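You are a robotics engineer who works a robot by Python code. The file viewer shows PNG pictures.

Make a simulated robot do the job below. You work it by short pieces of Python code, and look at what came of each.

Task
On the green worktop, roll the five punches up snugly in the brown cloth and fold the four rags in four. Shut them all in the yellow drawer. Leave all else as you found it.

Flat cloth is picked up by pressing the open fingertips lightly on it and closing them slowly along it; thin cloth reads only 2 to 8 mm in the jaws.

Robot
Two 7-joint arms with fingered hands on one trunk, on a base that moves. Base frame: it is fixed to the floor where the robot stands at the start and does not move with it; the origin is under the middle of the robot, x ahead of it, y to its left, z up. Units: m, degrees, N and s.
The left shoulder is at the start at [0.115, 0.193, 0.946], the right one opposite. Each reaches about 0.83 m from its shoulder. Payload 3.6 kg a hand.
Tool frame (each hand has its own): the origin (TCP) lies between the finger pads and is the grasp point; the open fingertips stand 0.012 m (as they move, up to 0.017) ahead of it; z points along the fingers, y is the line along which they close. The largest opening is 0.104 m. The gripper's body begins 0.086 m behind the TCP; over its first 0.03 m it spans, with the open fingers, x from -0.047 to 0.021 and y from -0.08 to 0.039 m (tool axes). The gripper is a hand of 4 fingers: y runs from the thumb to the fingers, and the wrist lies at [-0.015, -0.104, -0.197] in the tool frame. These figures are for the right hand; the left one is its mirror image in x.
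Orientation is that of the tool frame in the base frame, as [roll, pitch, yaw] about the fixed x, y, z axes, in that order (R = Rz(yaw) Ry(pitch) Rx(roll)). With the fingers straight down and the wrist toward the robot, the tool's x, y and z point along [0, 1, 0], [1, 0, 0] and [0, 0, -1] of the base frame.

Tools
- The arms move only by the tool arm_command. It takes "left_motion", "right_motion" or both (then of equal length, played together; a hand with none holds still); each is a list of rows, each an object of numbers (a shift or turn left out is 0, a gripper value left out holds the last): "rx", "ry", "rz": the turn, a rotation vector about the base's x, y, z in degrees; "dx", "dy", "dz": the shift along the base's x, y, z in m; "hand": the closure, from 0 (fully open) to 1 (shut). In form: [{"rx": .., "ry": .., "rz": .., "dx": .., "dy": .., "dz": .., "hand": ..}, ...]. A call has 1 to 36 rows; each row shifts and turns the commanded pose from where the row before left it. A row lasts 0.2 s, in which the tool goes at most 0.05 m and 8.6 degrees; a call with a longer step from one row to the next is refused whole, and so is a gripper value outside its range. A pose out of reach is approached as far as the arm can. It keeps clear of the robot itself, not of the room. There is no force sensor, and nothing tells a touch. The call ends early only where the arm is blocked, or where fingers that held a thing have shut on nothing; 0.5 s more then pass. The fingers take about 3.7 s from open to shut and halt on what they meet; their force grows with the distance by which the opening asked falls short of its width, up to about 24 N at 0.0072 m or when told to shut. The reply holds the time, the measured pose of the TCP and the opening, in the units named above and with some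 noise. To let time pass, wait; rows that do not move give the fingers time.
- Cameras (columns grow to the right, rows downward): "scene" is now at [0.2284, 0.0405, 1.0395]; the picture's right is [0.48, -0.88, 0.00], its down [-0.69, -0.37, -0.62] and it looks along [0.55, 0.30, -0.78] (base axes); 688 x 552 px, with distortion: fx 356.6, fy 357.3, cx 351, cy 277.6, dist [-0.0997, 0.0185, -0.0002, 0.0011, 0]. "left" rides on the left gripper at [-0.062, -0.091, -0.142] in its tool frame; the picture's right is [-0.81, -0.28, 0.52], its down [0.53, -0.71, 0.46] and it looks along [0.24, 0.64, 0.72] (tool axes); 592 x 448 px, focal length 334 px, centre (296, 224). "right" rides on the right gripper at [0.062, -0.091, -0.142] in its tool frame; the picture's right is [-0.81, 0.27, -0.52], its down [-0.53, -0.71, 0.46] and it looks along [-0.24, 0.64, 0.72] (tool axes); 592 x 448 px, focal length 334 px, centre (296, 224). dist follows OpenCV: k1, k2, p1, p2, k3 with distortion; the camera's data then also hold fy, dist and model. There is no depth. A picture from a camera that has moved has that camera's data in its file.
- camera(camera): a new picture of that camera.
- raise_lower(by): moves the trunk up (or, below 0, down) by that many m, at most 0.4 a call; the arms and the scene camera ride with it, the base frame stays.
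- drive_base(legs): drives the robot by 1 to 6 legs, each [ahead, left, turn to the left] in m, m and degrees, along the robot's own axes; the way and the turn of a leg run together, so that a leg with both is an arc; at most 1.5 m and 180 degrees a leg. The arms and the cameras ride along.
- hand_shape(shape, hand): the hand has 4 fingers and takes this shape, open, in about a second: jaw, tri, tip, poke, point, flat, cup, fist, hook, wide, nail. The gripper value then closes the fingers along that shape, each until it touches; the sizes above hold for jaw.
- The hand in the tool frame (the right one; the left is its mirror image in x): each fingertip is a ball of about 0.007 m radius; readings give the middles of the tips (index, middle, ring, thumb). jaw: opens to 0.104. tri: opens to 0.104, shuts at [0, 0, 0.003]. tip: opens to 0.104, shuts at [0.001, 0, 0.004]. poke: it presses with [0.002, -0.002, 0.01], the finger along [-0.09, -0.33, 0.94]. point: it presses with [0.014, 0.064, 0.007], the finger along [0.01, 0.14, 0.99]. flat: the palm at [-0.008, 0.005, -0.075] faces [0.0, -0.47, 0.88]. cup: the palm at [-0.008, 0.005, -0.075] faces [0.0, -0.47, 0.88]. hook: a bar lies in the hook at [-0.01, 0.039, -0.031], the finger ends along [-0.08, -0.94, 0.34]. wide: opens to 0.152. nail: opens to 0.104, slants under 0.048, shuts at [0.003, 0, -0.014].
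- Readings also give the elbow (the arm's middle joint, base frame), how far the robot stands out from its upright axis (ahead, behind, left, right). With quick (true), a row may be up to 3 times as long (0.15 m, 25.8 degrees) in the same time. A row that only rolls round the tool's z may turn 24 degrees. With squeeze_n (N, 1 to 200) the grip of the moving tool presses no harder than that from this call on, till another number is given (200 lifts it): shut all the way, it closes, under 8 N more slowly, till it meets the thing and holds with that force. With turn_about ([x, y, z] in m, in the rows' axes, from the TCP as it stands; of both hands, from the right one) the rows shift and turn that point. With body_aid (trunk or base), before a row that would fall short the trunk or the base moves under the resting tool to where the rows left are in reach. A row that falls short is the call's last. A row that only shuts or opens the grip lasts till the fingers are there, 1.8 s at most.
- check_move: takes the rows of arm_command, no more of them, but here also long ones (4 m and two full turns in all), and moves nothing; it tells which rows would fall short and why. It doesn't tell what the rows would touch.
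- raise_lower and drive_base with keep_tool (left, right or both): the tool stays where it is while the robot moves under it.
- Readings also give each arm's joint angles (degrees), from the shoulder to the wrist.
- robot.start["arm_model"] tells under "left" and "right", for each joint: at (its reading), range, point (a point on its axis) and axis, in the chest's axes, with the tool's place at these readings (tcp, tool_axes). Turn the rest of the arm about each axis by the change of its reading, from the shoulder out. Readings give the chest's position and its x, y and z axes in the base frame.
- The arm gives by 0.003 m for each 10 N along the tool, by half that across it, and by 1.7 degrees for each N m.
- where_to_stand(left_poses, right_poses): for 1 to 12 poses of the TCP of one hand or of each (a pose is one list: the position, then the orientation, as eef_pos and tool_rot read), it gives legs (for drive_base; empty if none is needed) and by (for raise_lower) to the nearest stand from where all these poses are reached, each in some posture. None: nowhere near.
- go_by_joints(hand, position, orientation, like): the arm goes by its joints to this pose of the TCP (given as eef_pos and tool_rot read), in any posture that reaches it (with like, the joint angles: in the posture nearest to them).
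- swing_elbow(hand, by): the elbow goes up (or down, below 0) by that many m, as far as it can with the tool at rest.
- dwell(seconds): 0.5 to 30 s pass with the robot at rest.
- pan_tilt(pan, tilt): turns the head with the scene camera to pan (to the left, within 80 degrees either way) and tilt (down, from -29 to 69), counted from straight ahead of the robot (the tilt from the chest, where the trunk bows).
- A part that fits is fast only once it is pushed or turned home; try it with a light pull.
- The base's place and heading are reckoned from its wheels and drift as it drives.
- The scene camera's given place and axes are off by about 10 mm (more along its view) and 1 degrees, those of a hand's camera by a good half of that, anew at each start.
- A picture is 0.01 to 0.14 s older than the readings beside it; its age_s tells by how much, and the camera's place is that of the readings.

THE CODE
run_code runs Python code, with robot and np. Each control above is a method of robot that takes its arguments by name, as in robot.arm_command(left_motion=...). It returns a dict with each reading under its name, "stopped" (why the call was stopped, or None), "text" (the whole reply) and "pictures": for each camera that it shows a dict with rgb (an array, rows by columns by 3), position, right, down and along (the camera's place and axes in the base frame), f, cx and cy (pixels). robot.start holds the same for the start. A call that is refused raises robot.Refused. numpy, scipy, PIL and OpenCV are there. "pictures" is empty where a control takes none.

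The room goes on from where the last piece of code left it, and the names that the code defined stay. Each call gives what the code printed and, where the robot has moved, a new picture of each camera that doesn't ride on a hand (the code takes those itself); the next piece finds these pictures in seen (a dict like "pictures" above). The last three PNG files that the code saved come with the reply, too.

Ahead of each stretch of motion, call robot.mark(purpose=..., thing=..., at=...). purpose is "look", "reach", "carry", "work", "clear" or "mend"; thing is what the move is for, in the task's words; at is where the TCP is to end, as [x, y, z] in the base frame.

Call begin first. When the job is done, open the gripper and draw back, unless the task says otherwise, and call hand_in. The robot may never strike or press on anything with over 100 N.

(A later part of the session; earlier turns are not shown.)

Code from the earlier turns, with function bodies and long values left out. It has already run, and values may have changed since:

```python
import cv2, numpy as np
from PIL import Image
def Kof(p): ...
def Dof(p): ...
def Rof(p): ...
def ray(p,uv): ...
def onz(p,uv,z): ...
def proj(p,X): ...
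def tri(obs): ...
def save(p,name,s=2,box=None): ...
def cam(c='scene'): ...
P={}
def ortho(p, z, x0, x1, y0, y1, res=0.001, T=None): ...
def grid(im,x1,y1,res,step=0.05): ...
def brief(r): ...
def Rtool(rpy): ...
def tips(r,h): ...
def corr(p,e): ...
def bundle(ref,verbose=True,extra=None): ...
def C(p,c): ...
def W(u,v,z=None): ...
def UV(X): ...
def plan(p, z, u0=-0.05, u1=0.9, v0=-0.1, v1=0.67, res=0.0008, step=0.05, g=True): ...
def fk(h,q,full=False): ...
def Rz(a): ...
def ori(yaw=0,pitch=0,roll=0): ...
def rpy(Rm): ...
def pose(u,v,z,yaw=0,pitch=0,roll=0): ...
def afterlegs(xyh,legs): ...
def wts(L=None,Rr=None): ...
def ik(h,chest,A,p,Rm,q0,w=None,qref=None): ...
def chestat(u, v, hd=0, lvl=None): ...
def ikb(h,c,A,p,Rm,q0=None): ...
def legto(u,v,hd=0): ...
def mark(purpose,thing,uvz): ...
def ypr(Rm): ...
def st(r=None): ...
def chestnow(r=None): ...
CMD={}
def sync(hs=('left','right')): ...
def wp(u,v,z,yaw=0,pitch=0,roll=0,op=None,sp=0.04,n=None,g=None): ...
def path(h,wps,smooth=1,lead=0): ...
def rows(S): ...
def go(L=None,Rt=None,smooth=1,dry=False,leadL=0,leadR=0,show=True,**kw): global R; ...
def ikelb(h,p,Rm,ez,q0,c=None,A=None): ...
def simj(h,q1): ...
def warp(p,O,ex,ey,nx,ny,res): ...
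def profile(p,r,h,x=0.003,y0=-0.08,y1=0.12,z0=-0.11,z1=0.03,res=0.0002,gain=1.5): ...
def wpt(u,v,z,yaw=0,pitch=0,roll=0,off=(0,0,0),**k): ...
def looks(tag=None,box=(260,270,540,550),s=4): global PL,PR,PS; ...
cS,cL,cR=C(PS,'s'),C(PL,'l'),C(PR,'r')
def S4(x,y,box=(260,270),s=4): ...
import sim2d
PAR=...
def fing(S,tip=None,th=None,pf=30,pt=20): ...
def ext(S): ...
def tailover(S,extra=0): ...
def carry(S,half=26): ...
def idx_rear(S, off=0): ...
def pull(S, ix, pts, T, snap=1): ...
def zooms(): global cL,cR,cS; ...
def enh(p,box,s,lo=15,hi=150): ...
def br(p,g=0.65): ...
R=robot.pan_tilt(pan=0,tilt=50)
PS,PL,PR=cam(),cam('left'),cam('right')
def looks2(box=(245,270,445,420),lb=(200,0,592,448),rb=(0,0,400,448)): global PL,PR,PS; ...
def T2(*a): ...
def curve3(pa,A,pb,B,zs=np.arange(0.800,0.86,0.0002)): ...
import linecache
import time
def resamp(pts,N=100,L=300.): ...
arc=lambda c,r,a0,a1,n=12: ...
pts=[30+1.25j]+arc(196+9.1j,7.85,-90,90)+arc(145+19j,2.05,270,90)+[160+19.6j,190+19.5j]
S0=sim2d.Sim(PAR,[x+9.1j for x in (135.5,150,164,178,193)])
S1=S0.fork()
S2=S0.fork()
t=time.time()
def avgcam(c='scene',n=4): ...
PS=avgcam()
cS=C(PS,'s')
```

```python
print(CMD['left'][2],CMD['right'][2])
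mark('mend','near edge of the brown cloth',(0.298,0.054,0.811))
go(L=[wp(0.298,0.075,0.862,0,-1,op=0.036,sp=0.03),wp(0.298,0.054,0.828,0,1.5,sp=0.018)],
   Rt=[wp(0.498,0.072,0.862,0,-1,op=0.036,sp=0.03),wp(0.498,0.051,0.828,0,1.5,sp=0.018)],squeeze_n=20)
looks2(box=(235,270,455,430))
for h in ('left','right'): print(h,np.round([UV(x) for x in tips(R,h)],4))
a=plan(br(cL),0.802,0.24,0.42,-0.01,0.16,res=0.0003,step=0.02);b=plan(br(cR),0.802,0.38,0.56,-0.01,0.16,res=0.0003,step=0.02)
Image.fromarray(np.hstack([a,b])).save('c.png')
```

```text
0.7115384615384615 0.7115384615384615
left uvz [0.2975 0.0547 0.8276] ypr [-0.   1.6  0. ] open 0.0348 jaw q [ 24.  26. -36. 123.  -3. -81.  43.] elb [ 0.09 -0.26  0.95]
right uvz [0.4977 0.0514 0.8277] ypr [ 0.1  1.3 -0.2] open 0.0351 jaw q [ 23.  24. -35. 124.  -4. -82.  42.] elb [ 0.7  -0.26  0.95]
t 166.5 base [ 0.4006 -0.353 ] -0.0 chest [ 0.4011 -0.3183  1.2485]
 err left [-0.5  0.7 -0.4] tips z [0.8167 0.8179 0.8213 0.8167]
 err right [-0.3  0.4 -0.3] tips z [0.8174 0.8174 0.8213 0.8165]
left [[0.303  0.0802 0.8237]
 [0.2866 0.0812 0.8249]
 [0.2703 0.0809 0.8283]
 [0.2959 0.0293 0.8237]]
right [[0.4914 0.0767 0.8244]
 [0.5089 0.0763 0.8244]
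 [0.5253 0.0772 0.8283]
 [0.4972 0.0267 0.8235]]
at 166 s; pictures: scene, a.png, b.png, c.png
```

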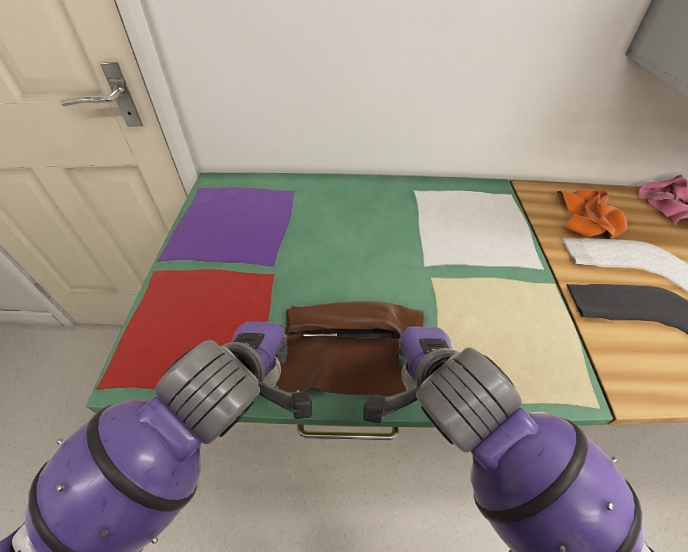

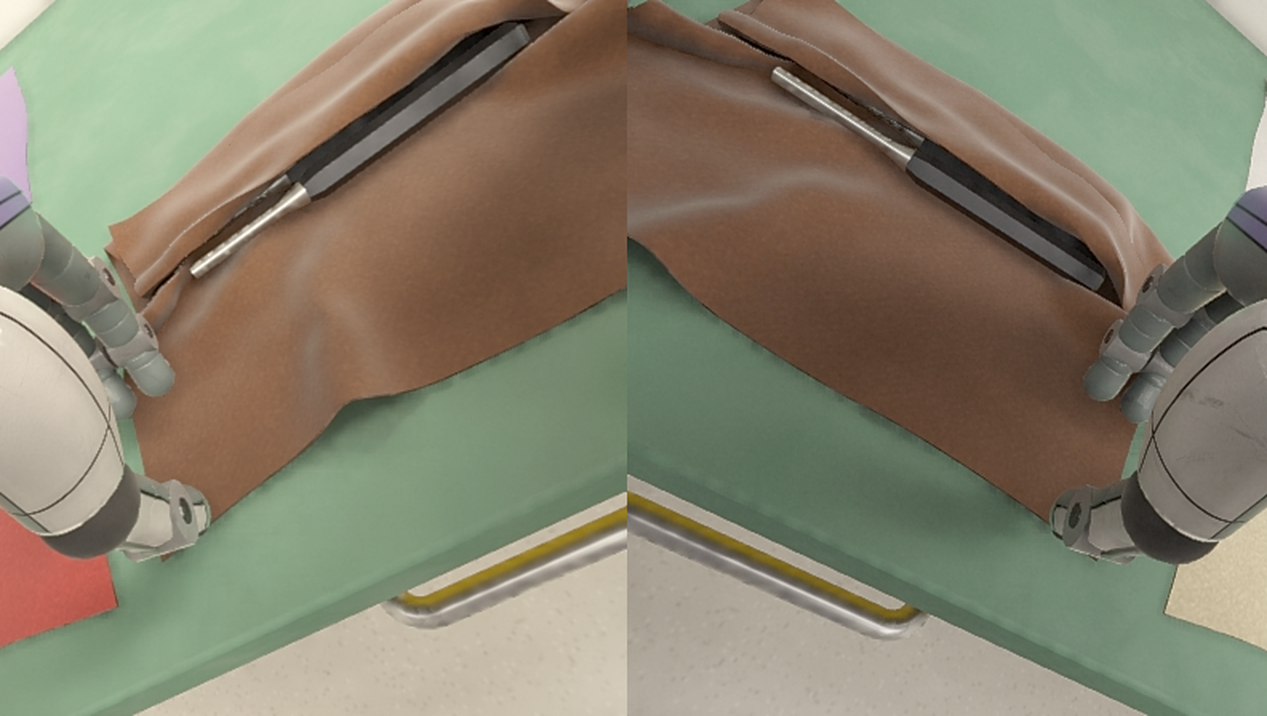

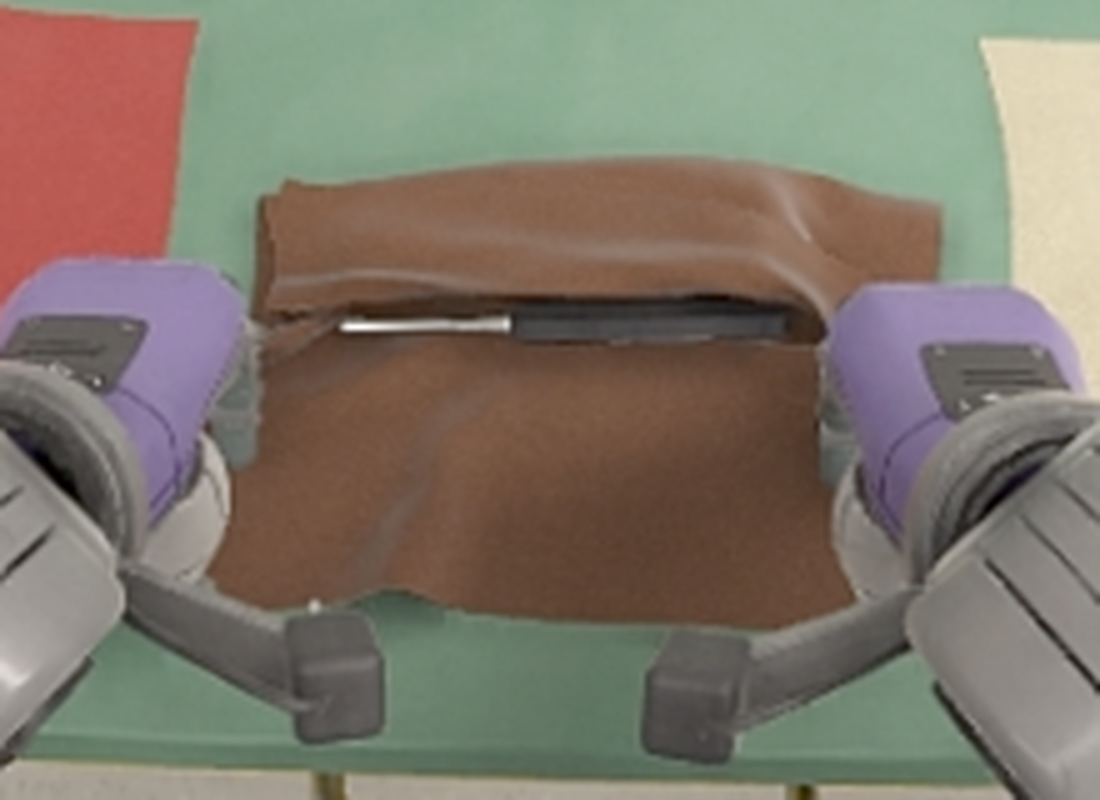

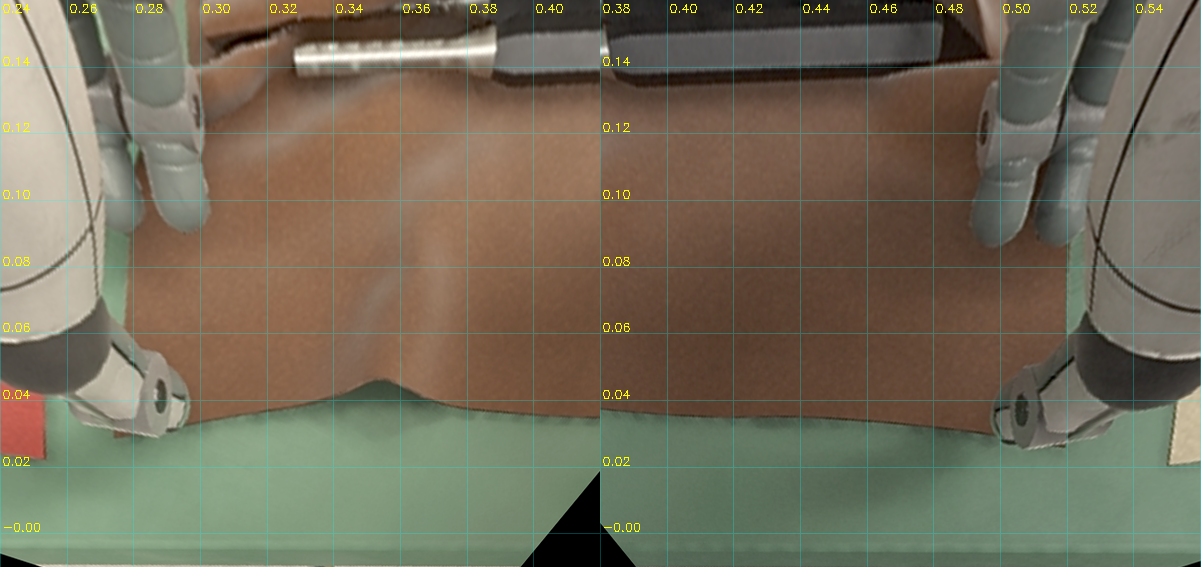

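```python
mark('mend','near edge of the brown cloth',(0.298,0.054,0.811))
go(L=[wp(0.298,0.054,0.8108,0,1.5,n=3),wp(0.298,0.054,0.8108,0,1.5,n=1),wp(0.298,0.054,0.8108,0,1.5,g=1,n=11),wp(0.298,0.054,0.8108,0,1.5,n=2)],
   Rt=[wp(0.498,0.051,0.8108,0,1.5,n=3),wp(0.498,0.051,0.8108,0,1.5,n=1),wp(0.498,0.051,0.8108,0,1.5,g=1,n=11),wp(0.498,0.051,0.8108,0,1.5,n=2)],squeeze_n=20)
looks2(box=(235,270,455,430))
for h in ('left','right'): print(h,np.round([UV(x) for x in tips(R,h)],4))
```

```text
left uvz [0.2978 0.0552 0.8129] ypr [-0.1  1.7  0.1] open 0.0 jaw q [ 23.  25. -36. 121.  -4. -78.  44.] elb [ 0.09 -0.26  0.95]
right uvz [0.4978 0.0515 0.8121] ypr [ 0.2  1.3 -0.2] open 0.0029 jaw q [ 22.  24. -35. 121.  -5. -78.  42.] elb [ 0.7  -0.27  0.95]
t 171.3 base [ 0.4006 -0.353 ] -0.0 chest [ 0.4012 -0.3188  1.2485]
 err left [-0.2  1.2  2.1] tips z [0.8023 0.8015 0.8061 0.8016]
 err right [-0.2  0.5  1.3] tips z [0.8016 0.8028 0.8037 0.8038]
left [[0.3039 0.0586 0.8093]
 [0.287  0.0574 0.8085]
 [0.2706 0.054  0.8131]
 [0.2967 0.0526 0.8086]]
right [[0.4928 0.0624 0.8086]
 [0.5089 0.0575 0.8098]
 [0.5247 0.0542 0.8107]
 [0.4961 0.0495 0.8108]]
at 174 s; pictures: scene, a.png, b.png
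```

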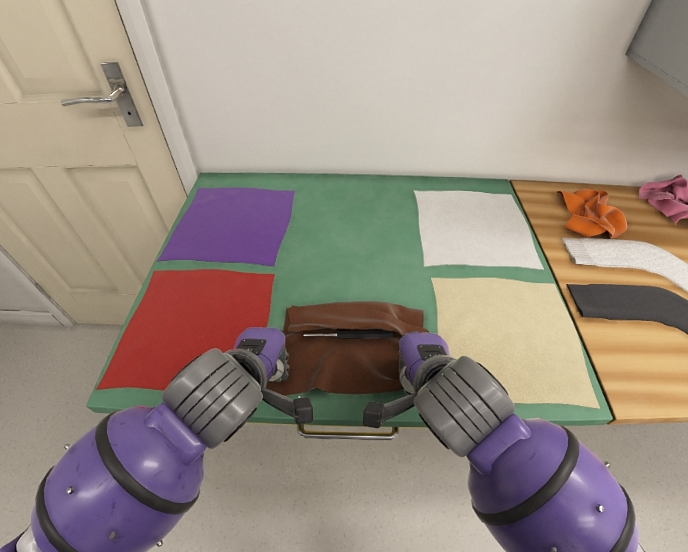

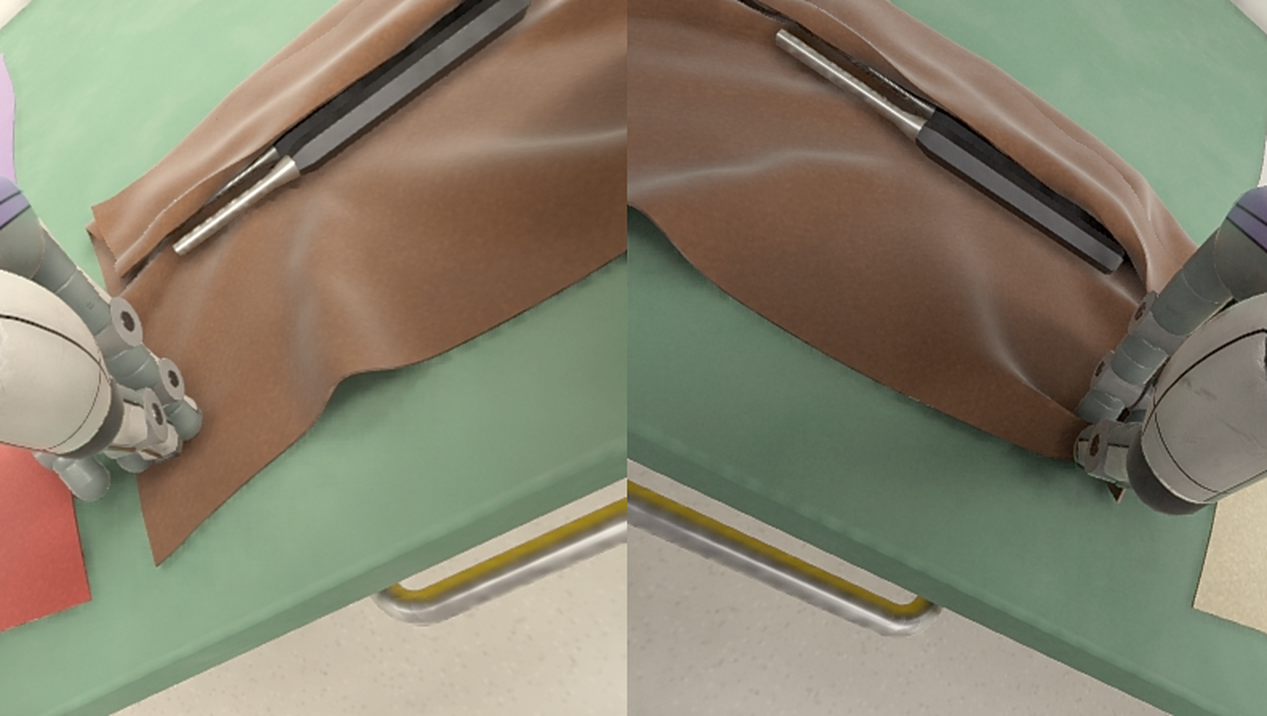

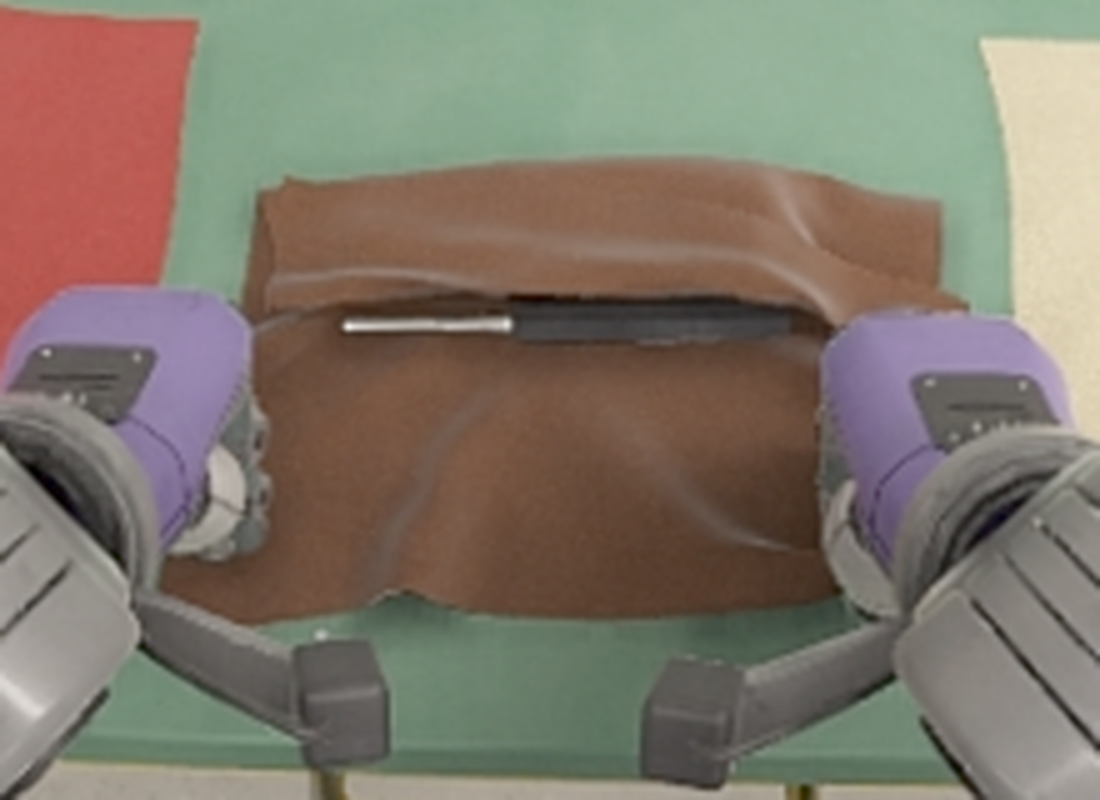

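```python
a=plan(br(cL),0.802,0.24,0.42,-0.01,0.16,res=0.0003,step=0.02);b=plan(br(cR),0.802,0.38,0.56,-0.01,0.16,res=0.0003,step=0.02)
Image.fromarray(np.hstack([a,b])).save('a.png')
Image.fromarray(enh(PR,(200,200,360,360),6,15,170)).save('b.png')
print(R['text'])
```

```text
t: 171.3
left_eef_pos: [0.6558, 0.1334, 0.8129]
left_tool_rot: [178.3, 0.1, -163.4]
left_opening: 0.0
left_shape: jaw
left_fingertips: [[-0.006, 0.0033, 0.0037], [0.0108, 0.002, 0.0044], [0.0272, -0.0013, -0.0003], [0.0011, -0.0028, 0.0042]]
left_joint angles: [23.2, 25.4, -36.2, 120.9, -4.0, -77.8, 43.8]
left_elbow: [0.549, -0.232, 0.953]
right_eef_pos: [0.8484, 0.1873, 0.8121]
right_tool_rot: [178.7, -0.2, -163.1]
right_opening: 0.0029
right_shape: jaw
right_fingertips: [[0.005, 0.0108, 0.0038], [-0.0111, 0.0059, 0.0024], [-0.0269, 0.0026, 0.0014], [0.0017, -0.002, 0.0013]]
right_joint angles: [21.9, 23.5, -35.4, 121.1, -5.1, -78.3, 42.4]
right_elbow: [1.137, -0.061, 0.949]
left joints allow a turn about the tool's z of: [250.0, -80.0]
right joints allow a turn about the tool's z of: [70.0, -250.0]
trunk travel left (down, up): [-0.469, 0.068]
robot x, y, heading: [0.8716, -0.2281, 106.7]
stands out: [0.45, 0.26, 0.38, 0.37]
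chest position: [0.8623, -0.1951, 1.2485]
chest axes: [[-0.2709, 0.8953, -0.3536], [-0.9572, -0.2896, 0.0001], [-0.1023, 0.3385, 0.9354]]
head pan, tilt: [0.0, 50.0]
at 174 s; pictures: a.png, b.png
```

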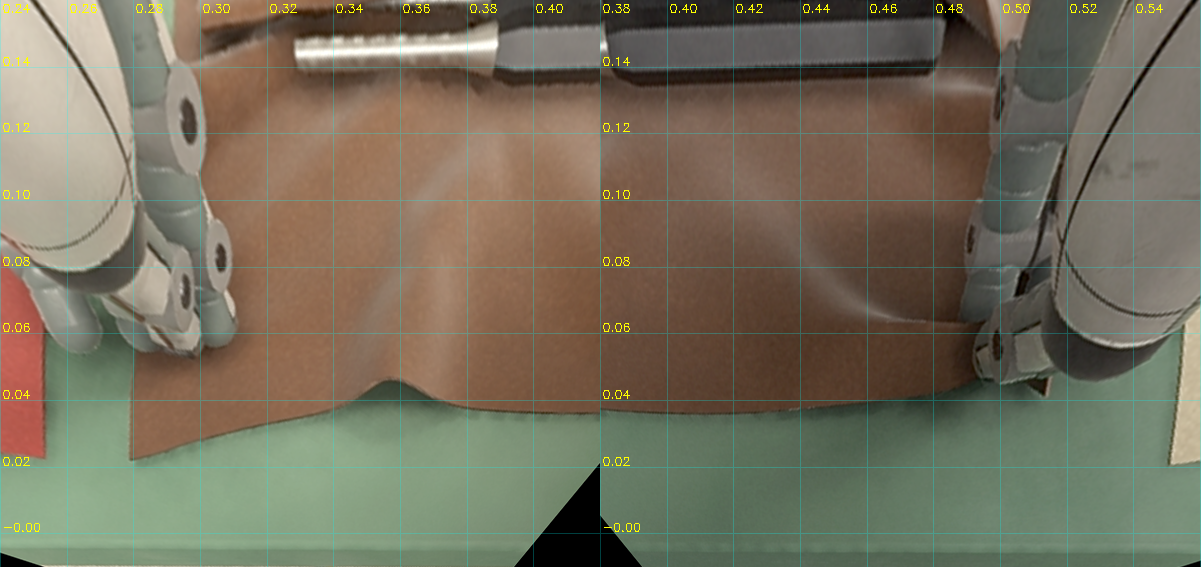

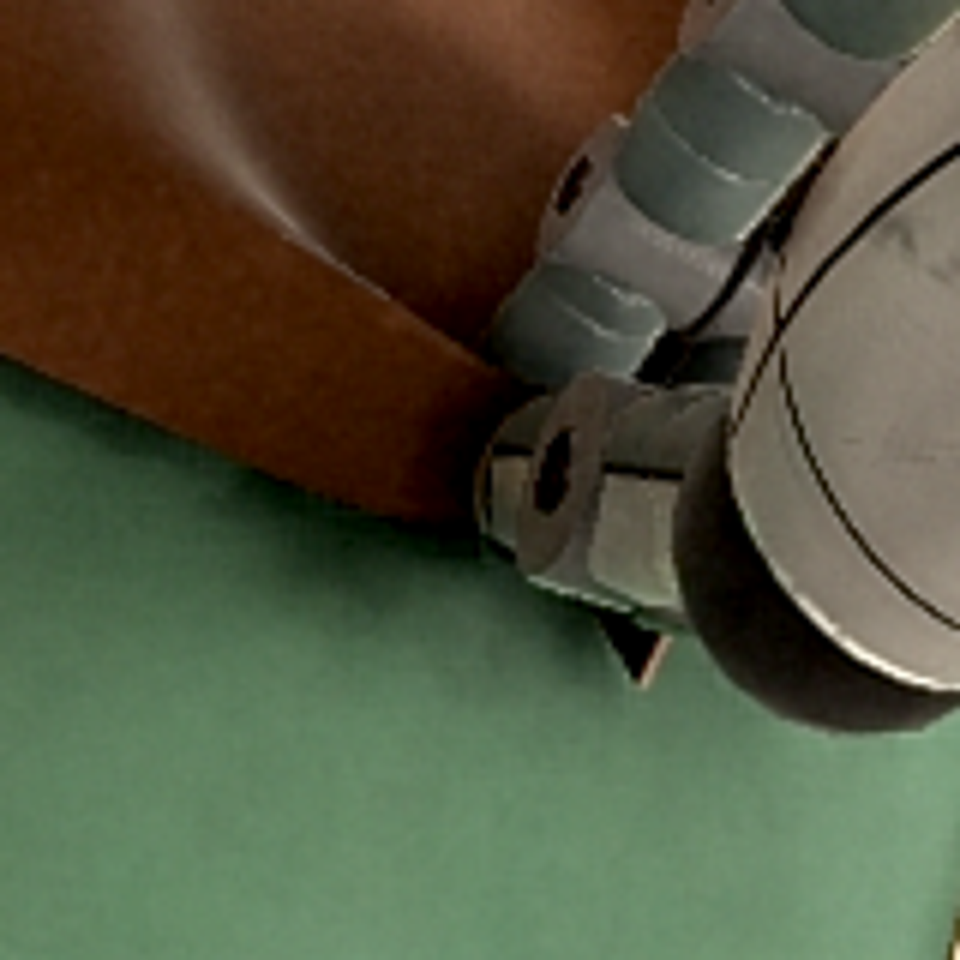

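```python
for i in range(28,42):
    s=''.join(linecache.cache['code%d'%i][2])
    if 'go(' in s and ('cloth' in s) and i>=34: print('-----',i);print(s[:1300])
ims=[br(P[k])['rgb'][120:400,250:592] for k in ('l23','l24','l25','l26','l27','l28')]
save(np.vstack([np.hstack(ims[:3]),np.hstack(ims[3:])]),'a.png',1.5)
ims=[br(P[k])['rgb'][120:400,0:342] for k in ('r23','r24','r25','r28')]
save(np.vstack([np.hstack(ims[:2]),np.hstack(ims[2:])]),'b.png',1.8)
```

```text
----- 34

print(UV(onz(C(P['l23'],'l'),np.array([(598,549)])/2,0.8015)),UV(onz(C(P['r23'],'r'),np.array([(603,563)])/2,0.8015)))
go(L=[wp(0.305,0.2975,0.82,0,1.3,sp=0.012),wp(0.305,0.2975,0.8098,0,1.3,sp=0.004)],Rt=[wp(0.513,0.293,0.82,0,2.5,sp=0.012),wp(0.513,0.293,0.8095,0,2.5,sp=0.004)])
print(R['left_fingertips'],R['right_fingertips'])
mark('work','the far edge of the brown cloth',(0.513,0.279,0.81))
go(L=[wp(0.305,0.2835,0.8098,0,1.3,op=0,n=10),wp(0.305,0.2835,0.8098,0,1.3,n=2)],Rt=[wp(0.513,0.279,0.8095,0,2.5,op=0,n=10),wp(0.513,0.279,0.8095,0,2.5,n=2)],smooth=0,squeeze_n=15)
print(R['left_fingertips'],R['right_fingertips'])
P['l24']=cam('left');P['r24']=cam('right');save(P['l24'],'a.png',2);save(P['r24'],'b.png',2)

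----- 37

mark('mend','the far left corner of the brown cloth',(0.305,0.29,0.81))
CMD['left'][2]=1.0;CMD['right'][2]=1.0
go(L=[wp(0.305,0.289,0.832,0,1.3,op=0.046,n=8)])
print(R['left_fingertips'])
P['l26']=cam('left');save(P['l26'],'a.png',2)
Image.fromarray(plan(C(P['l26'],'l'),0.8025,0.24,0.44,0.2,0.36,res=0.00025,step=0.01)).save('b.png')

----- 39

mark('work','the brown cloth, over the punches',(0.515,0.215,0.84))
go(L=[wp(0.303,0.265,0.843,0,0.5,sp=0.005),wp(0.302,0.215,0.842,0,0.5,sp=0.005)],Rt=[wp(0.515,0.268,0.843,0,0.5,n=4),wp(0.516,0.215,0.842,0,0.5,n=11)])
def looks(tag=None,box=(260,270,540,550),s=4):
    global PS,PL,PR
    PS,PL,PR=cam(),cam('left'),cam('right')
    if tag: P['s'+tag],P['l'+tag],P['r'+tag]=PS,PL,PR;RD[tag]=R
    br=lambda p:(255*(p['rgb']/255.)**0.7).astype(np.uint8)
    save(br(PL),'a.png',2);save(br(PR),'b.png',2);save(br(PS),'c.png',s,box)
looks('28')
at 174 s; pictures: a.png, b.png
```

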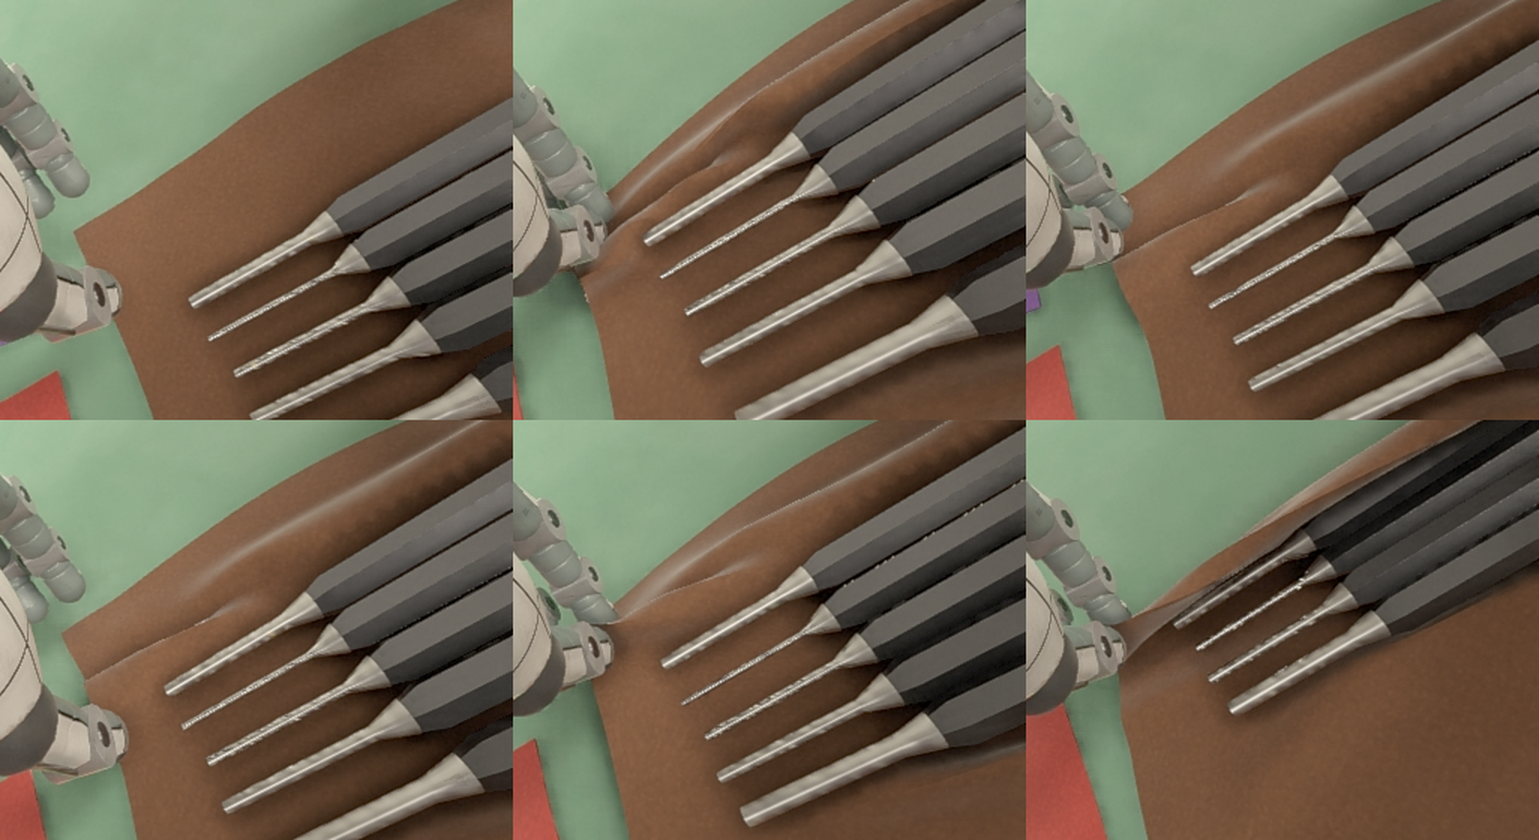

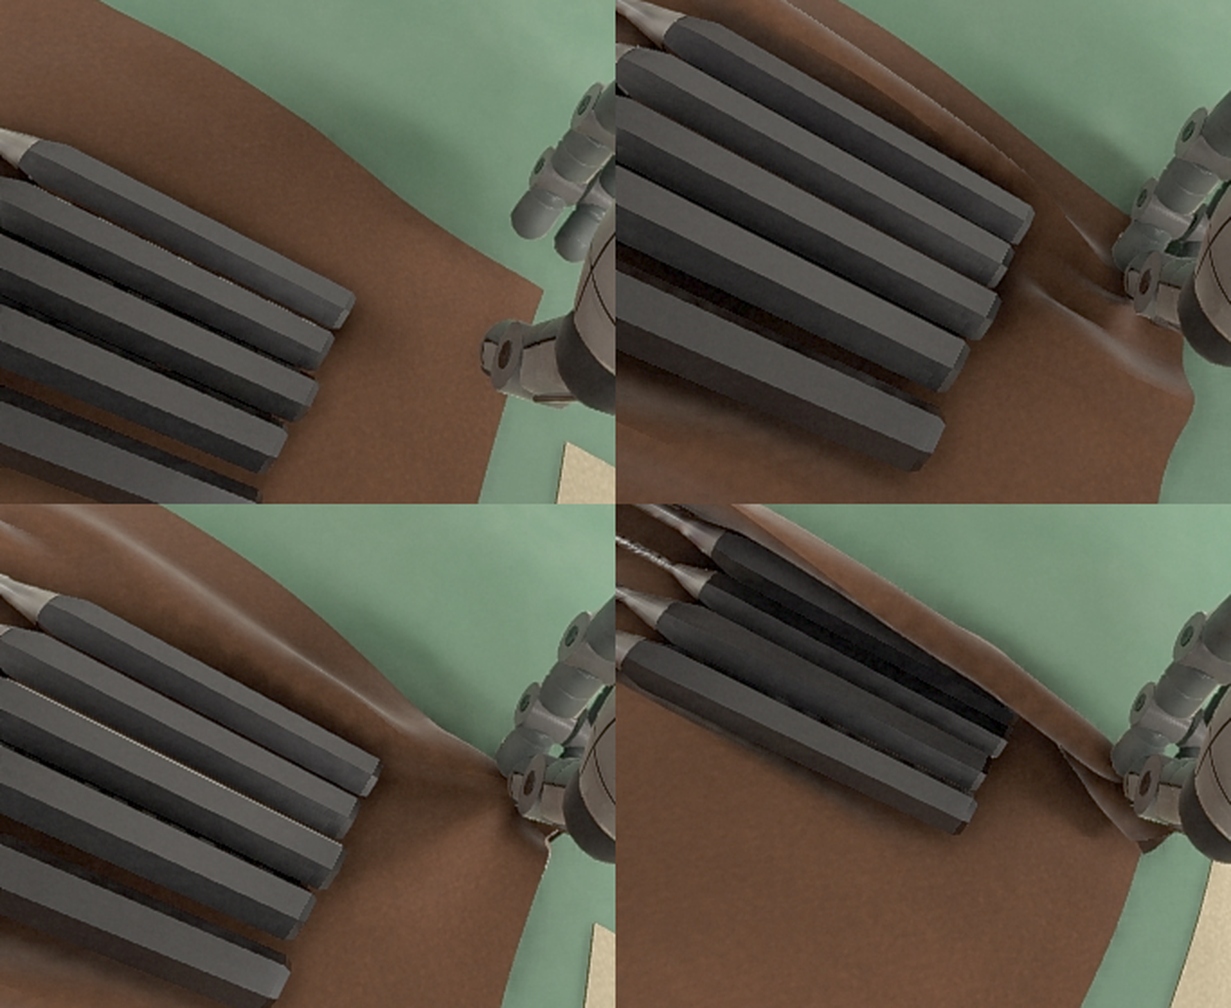

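```python
mark('mend','near left corner of the brown cloth',(0.298,0.062,0.812))
CMD['left'][2]=1.0
go(L=[wp(0.298,0.053,0.822,0,3,n=2),wp(0.298,0.0445,0.822,0,5,op=0.037,n=7),wp(0.298,0.0445,0.8114,0,5,n=3),wp(0.298,0.0445,0.8114,0,5,n=1)],squeeze_n=20)
print(np.round([UV(x) for x in tips(R,'left')],4))
go(L=[wp(0.298,0.054,0.8114,0,5,op=0.018,n=5)],smooth=0)
print(np.round([UV(x) for x in tips(R,'left')],4))
PL=cam('left');Image.fromarray(enh(PL,(220,180,420,380),5,15,190)).save('a.png')
```

```text
STOPPED: stopped in row 2 (left hand): the held thing left the tool; the commanded pose is now the measured one
left uvz [0.2973 0.054  0.8175] ypr [0.  2.5 0.1] open 0.0 jaw q [ 23.  26. -36. 122.  -5. -78.  44.] elb [ 0.09 -0.27  0.95]
right uvz [0.4978 0.0517 0.8121] ypr [ 0.2  1.3 -0.2] open 0.0029 jaw q [ 22.  24. -35. 121.  -5. -78.  42.] elb [ 0.7  -0.27  0.95]
t 175.2 base [ 0.4006 -0.353 ] -0.0 chest [ 0.4011 -0.3185  1.2484]
Traceback (most recent call last):
  File "code69", line 3, in <module>
    go(L=[wp(0.298,0.053,0.822,0,3,n=2),wp(0.298,0.0445,0.822,0,5,op=0.037,n=7),wp(0.298,0.0445,0.8114,0,5,n=3),wp(0.298,0.0445,0.8114,0,5,n=1)],squeeze_n=20)
    ~~^^^^^^^^^^^^^^^^^^^^^^^^^^^^^^^^^^^^^^^^^^^^^^^^^^^^^^^^^^^^^^^^^^^^^^^^^^^^^^^^^^^^^^^^^^^^^^^^^^^^^^^^^^^^^^^^^^^^^^^^^^^^^^^^^^^^^^^^^^^^^^^^^^^^^^^^
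  File "code14", line 51, in go
    st();sync(list(S));raise RuntimeError('stopped: '+str(R['stopped']))
                       ^^^^^^^^^^^^^^^^^^^^^^^^^^^^^^^^^^^^^^^^^^^^^^^^^
RuntimeError: stopped: stopped in row 2 (left hand): the held thing left the tool; the commanded pose is now the measured one
at 176 s; pictures: scene
```

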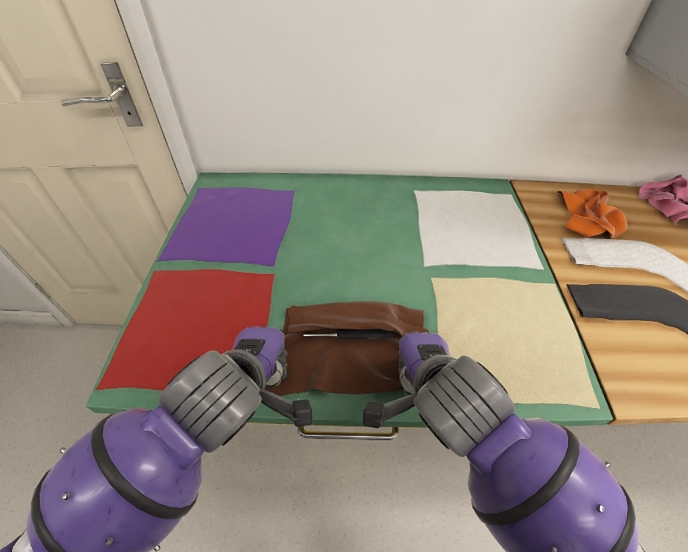

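```python
go(L=[wp(0.298,0.0445,0.821,0,5,op=0.037,n=7),wp(0.298,0.0445,0.8114,0,5,n=3),wp(0.298,0.0445,0.8114,0,5,n=1)],squeeze_n=20)
print(np.round([UV(x) for x in tips(R,'left')],4))
go(L=[wp(0.298,0.054,0.8114,0,5,op=0.018,n=5)],smooth=0)
print(np.round([UV(x) for x in tips(R,'left')],4))
PL=cam('left');Image.fromarray(enh(PL,(220,180,420,380),5,15,190)).save('a.png')
```

```text
left uvz [0.2983 0.0442 0.8142] ypr [-0.1  5.   0.2] open 0.0383 jaw q [ 20.  26. -37. 123.  -9. -75.  46.] elb [ 0.09 -0.28  0.95]
right uvz [0.4978 0.0514 0.8124] ypr [ 0.2  1.3 -0.2] open 0.0029 jaw q [ 22.  23. -35. 121.  -5. -78.  42.] elb [ 0.7  -0.27  0.95]
t 178.4 base [ 0.4006 -0.353 ] -0.0 chest [ 0.4012 -0.3188  1.2486]
 err left [ 0.3 -0.3  2.8] tips z [0.8056 0.8045 0.8091 0.8021]
[[0.3042 0.0691 0.8126]
 [0.2871 0.0706 0.8115]
 [0.2704 0.0702 0.8161]
 [0.2974 0.0174 0.8091]]
left uvz [0.2982 0.0538 0.8114] ypr [0.  5.  0.1] open 0.0125 jaw q [ 21.  26. -37. 122.  -8. -74.  45.] elb [ 0.09 -0.28  0.95]
right uvz [0.4977 0.0516 0.8124] ypr [ 0.2  1.3 -0.2] open 0.0029 jaw q [ 22.  23. -35. 121.  -5. -78.  42.] elb [ 0.7  -0.27  0.95]
t 179.9 base [ 0.4006 -0.353 ] -0.0 chest [ 0.4011 -0.3184  1.2484]
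 err left [ 0.2 -0.2  0. ] tips z [0.8026 0.8031 0.8053 0.8067]
[[0.304  0.0626 0.8096]
 [0.287  0.0639 0.8101]
 [0.2701 0.0633 0.8123]
 [0.2992 0.0527 0.8137]]
at 181 s; pictures: scene, a.png
```

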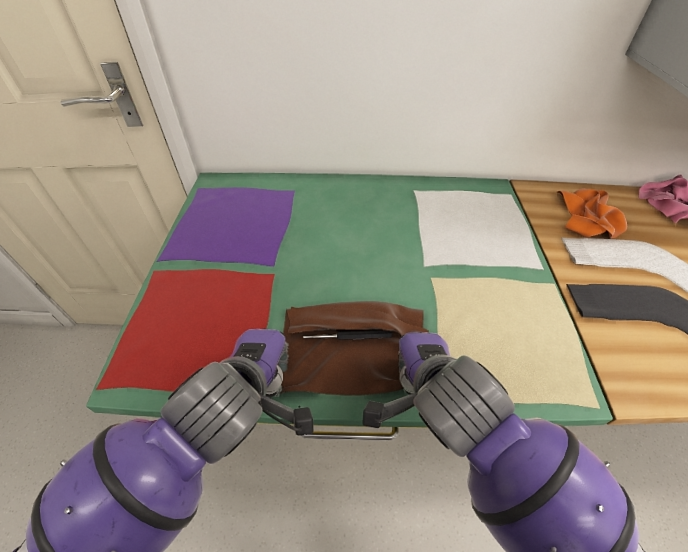

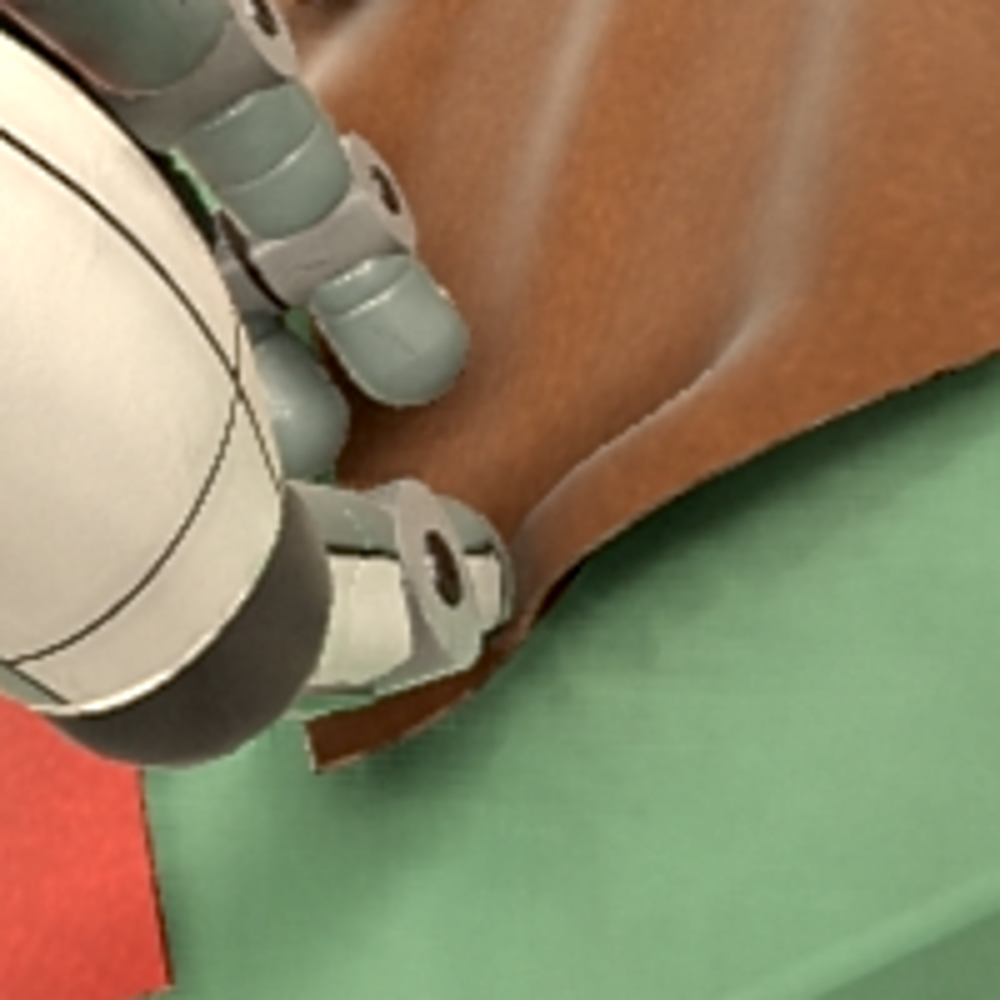

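```python
PL=avgcam('left');cL=C(PL,'l');PS=avgcam();cS=C(PS,'s');PR=avgcam('right');cR=C(PR,'r')
a=plan(br(cL),0.803,0.25,0.39,0.0,0.12,res=0.0002,step=0.02)
Image.fromarray(a).save('a.png')
im=enh(PL,(260,230,380,350),8,15,190)
for X in tips(R,'left'):
    q=(proj(cL,X)[0]+0.5-[260,230])*8;d=np.linalg.norm(X-cL['position']);cv2.circle(im,(int(q[0]),int(q[1])),int(0.007/d*334*8),(255,255,0),1)
Image.fromarray(im).save('b.png')
Image.fromarray(enh(PS,(255,340,345,410),10,15,190)).save('c.png')
print(R['left_fingertips'])
```

```text
[[-0.0058, 0.0086, 0.0026], [0.0112, 0.01, 0.0022], [0.0281, 0.0096, -0.0001], [-0.001, -0.0009, -0.0024]]
at 182 s; pictures: a.png, b.png, c.png
```

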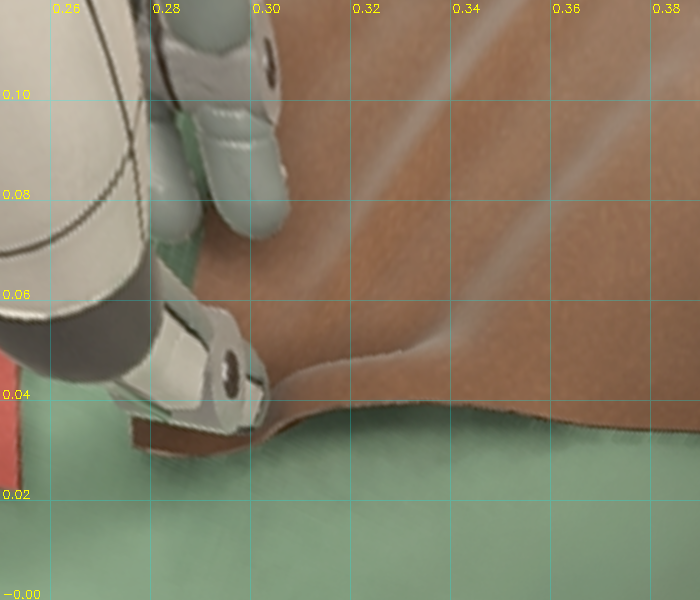

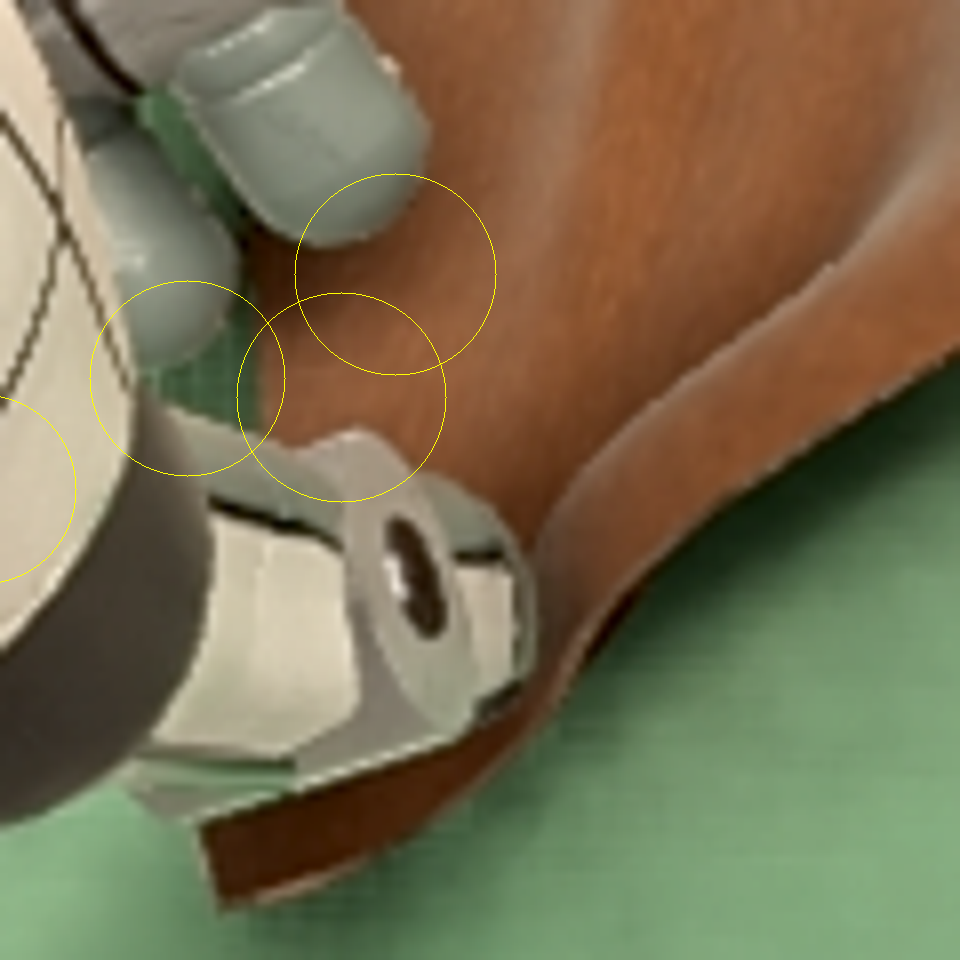

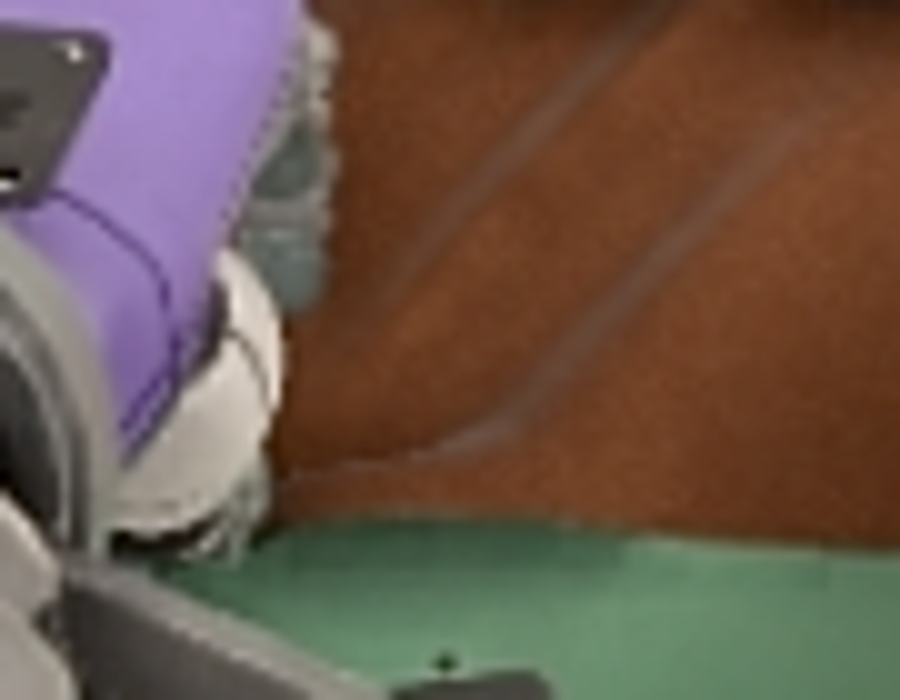

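```python
r=robot.camera(camera='left');print(r['text'])
```

```text
taken
at 182 s; pictures: none, as the robot has not moved
```

```python
mark('mend','near left corner of the brown cloth',(0.299,0.058,0.811))
go(L=[wp(0.298,0.054,0.826,0,4,n=2),wp(0.299,0.049,0.826,0,2,op=0.044,n=5),wp(0.299,0.049,0.8118,0,2,n=4)],squeeze_n=20)
print(np.round([UV(x) for x in tips(R,'left')],4))
PL=cam('left');Image.fromarray(enh(PL,(220,180,420,380),4,15,190)).save('a.png')
```

```text
left uvz [0.2997 0.0486 0.813 ] ypr [-0.   2.1 -0.1] open 0.0438 jaw q [ 22.  25. -36. 122.  -6. -78.  44.] elb [ 0.09 -0.27  0.95]
right uvz [0.4978 0.0515 0.8125] ypr [ 0.2  1.3 -0.2] open 0.0029 jaw q [ 22.  23. -35. 121.  -5. -78.  42.] elb [ 0.7  -0.27  0.95]
t 184.4 base [ 0.4006 -0.353 ] -0.0 chest [ 0.4011 -0.3187  1.2485]
 err left [ 0.7 -0.4  1.2] tips z [0.8024 0.8039 0.8077 0.8017]
[[0.306  0.0772 0.8094]
 [0.2885 0.0771 0.8109]
 [0.2713 0.0787 0.8147]
 [0.2989 0.0186 0.8087]]
at 184 s; pictures: scene, a.png
```

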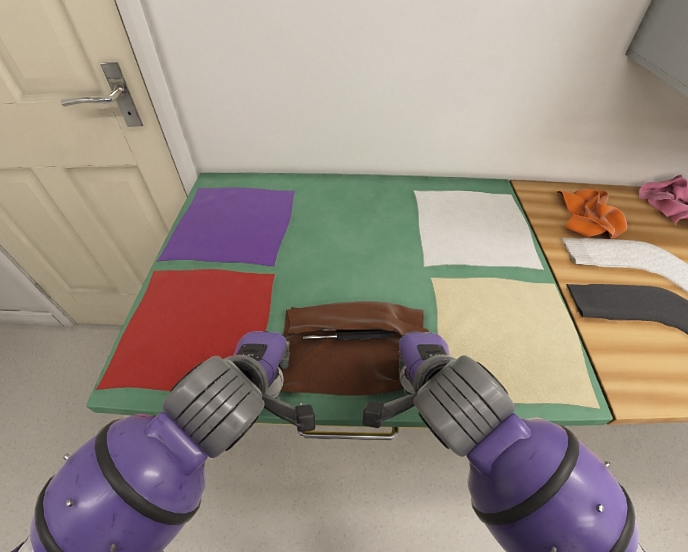

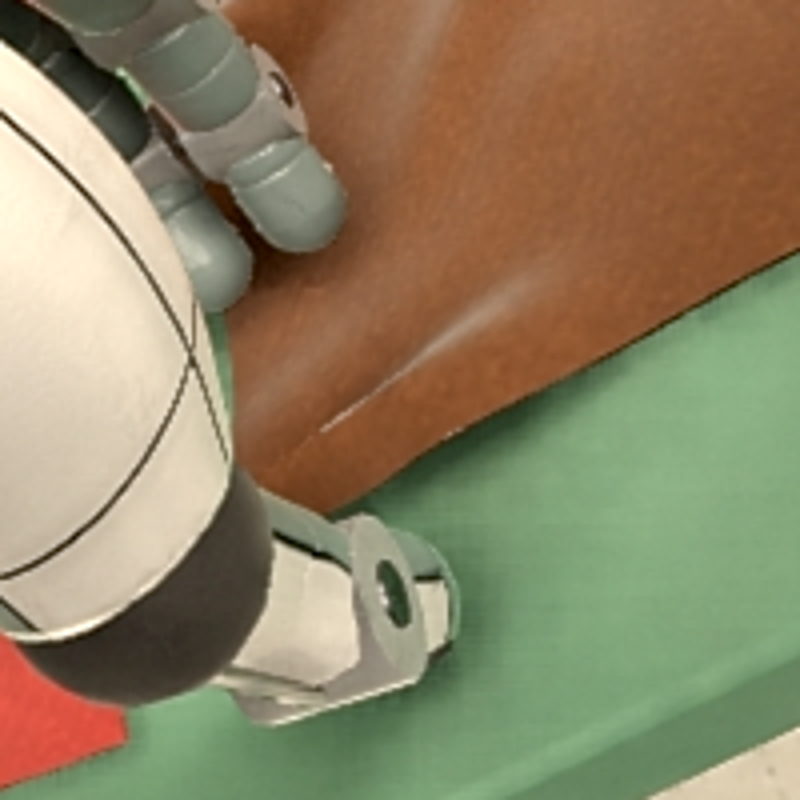

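```python
go(L=[wp(0.299,0.058,0.8112,0,1,g=1,n=11),wp(0.299,0.058,0.8112,0,1,n=2)],smooth=0,squeeze_n=20)
print(np.round([UV(x) for x in tips(R,'left')],4))
PL=cam('left');Image.fromarray(enh(PL,(220,180,420,380),4,15,190)).save('a.png')
```

```text
left uvz [0.2999 0.058  0.8117] ypr [-0.  1.  0.] open 0.0035 jaw q [ 24.  24. -36. 120.  -4. -78.  43.] elb [ 0.1  -0.26  0.95]
right uvz [0.4977 0.0516 0.8124] ypr [ 0.2  1.3 -0.2] open 0.0029 jaw q [ 22.  23. -35. 121.  -5. -78.  42.] elb [ 0.7  -0.27  0.95]
t 187.4 base [ 0.4006 -0.353 ] -0.0 chest [ 0.4011 -0.3185  1.2485]
 err left [ 0.9 -0.   0.5] tips z [0.8018 0.8037 0.8036 0.8062]
[[0.305  0.0668 0.8088]
 [0.2882 0.0642 0.8107]
 [0.2723 0.0622 0.8106]
 [0.3003 0.0603 0.8132]]
at 187 s; pictures: scene, a.png
```

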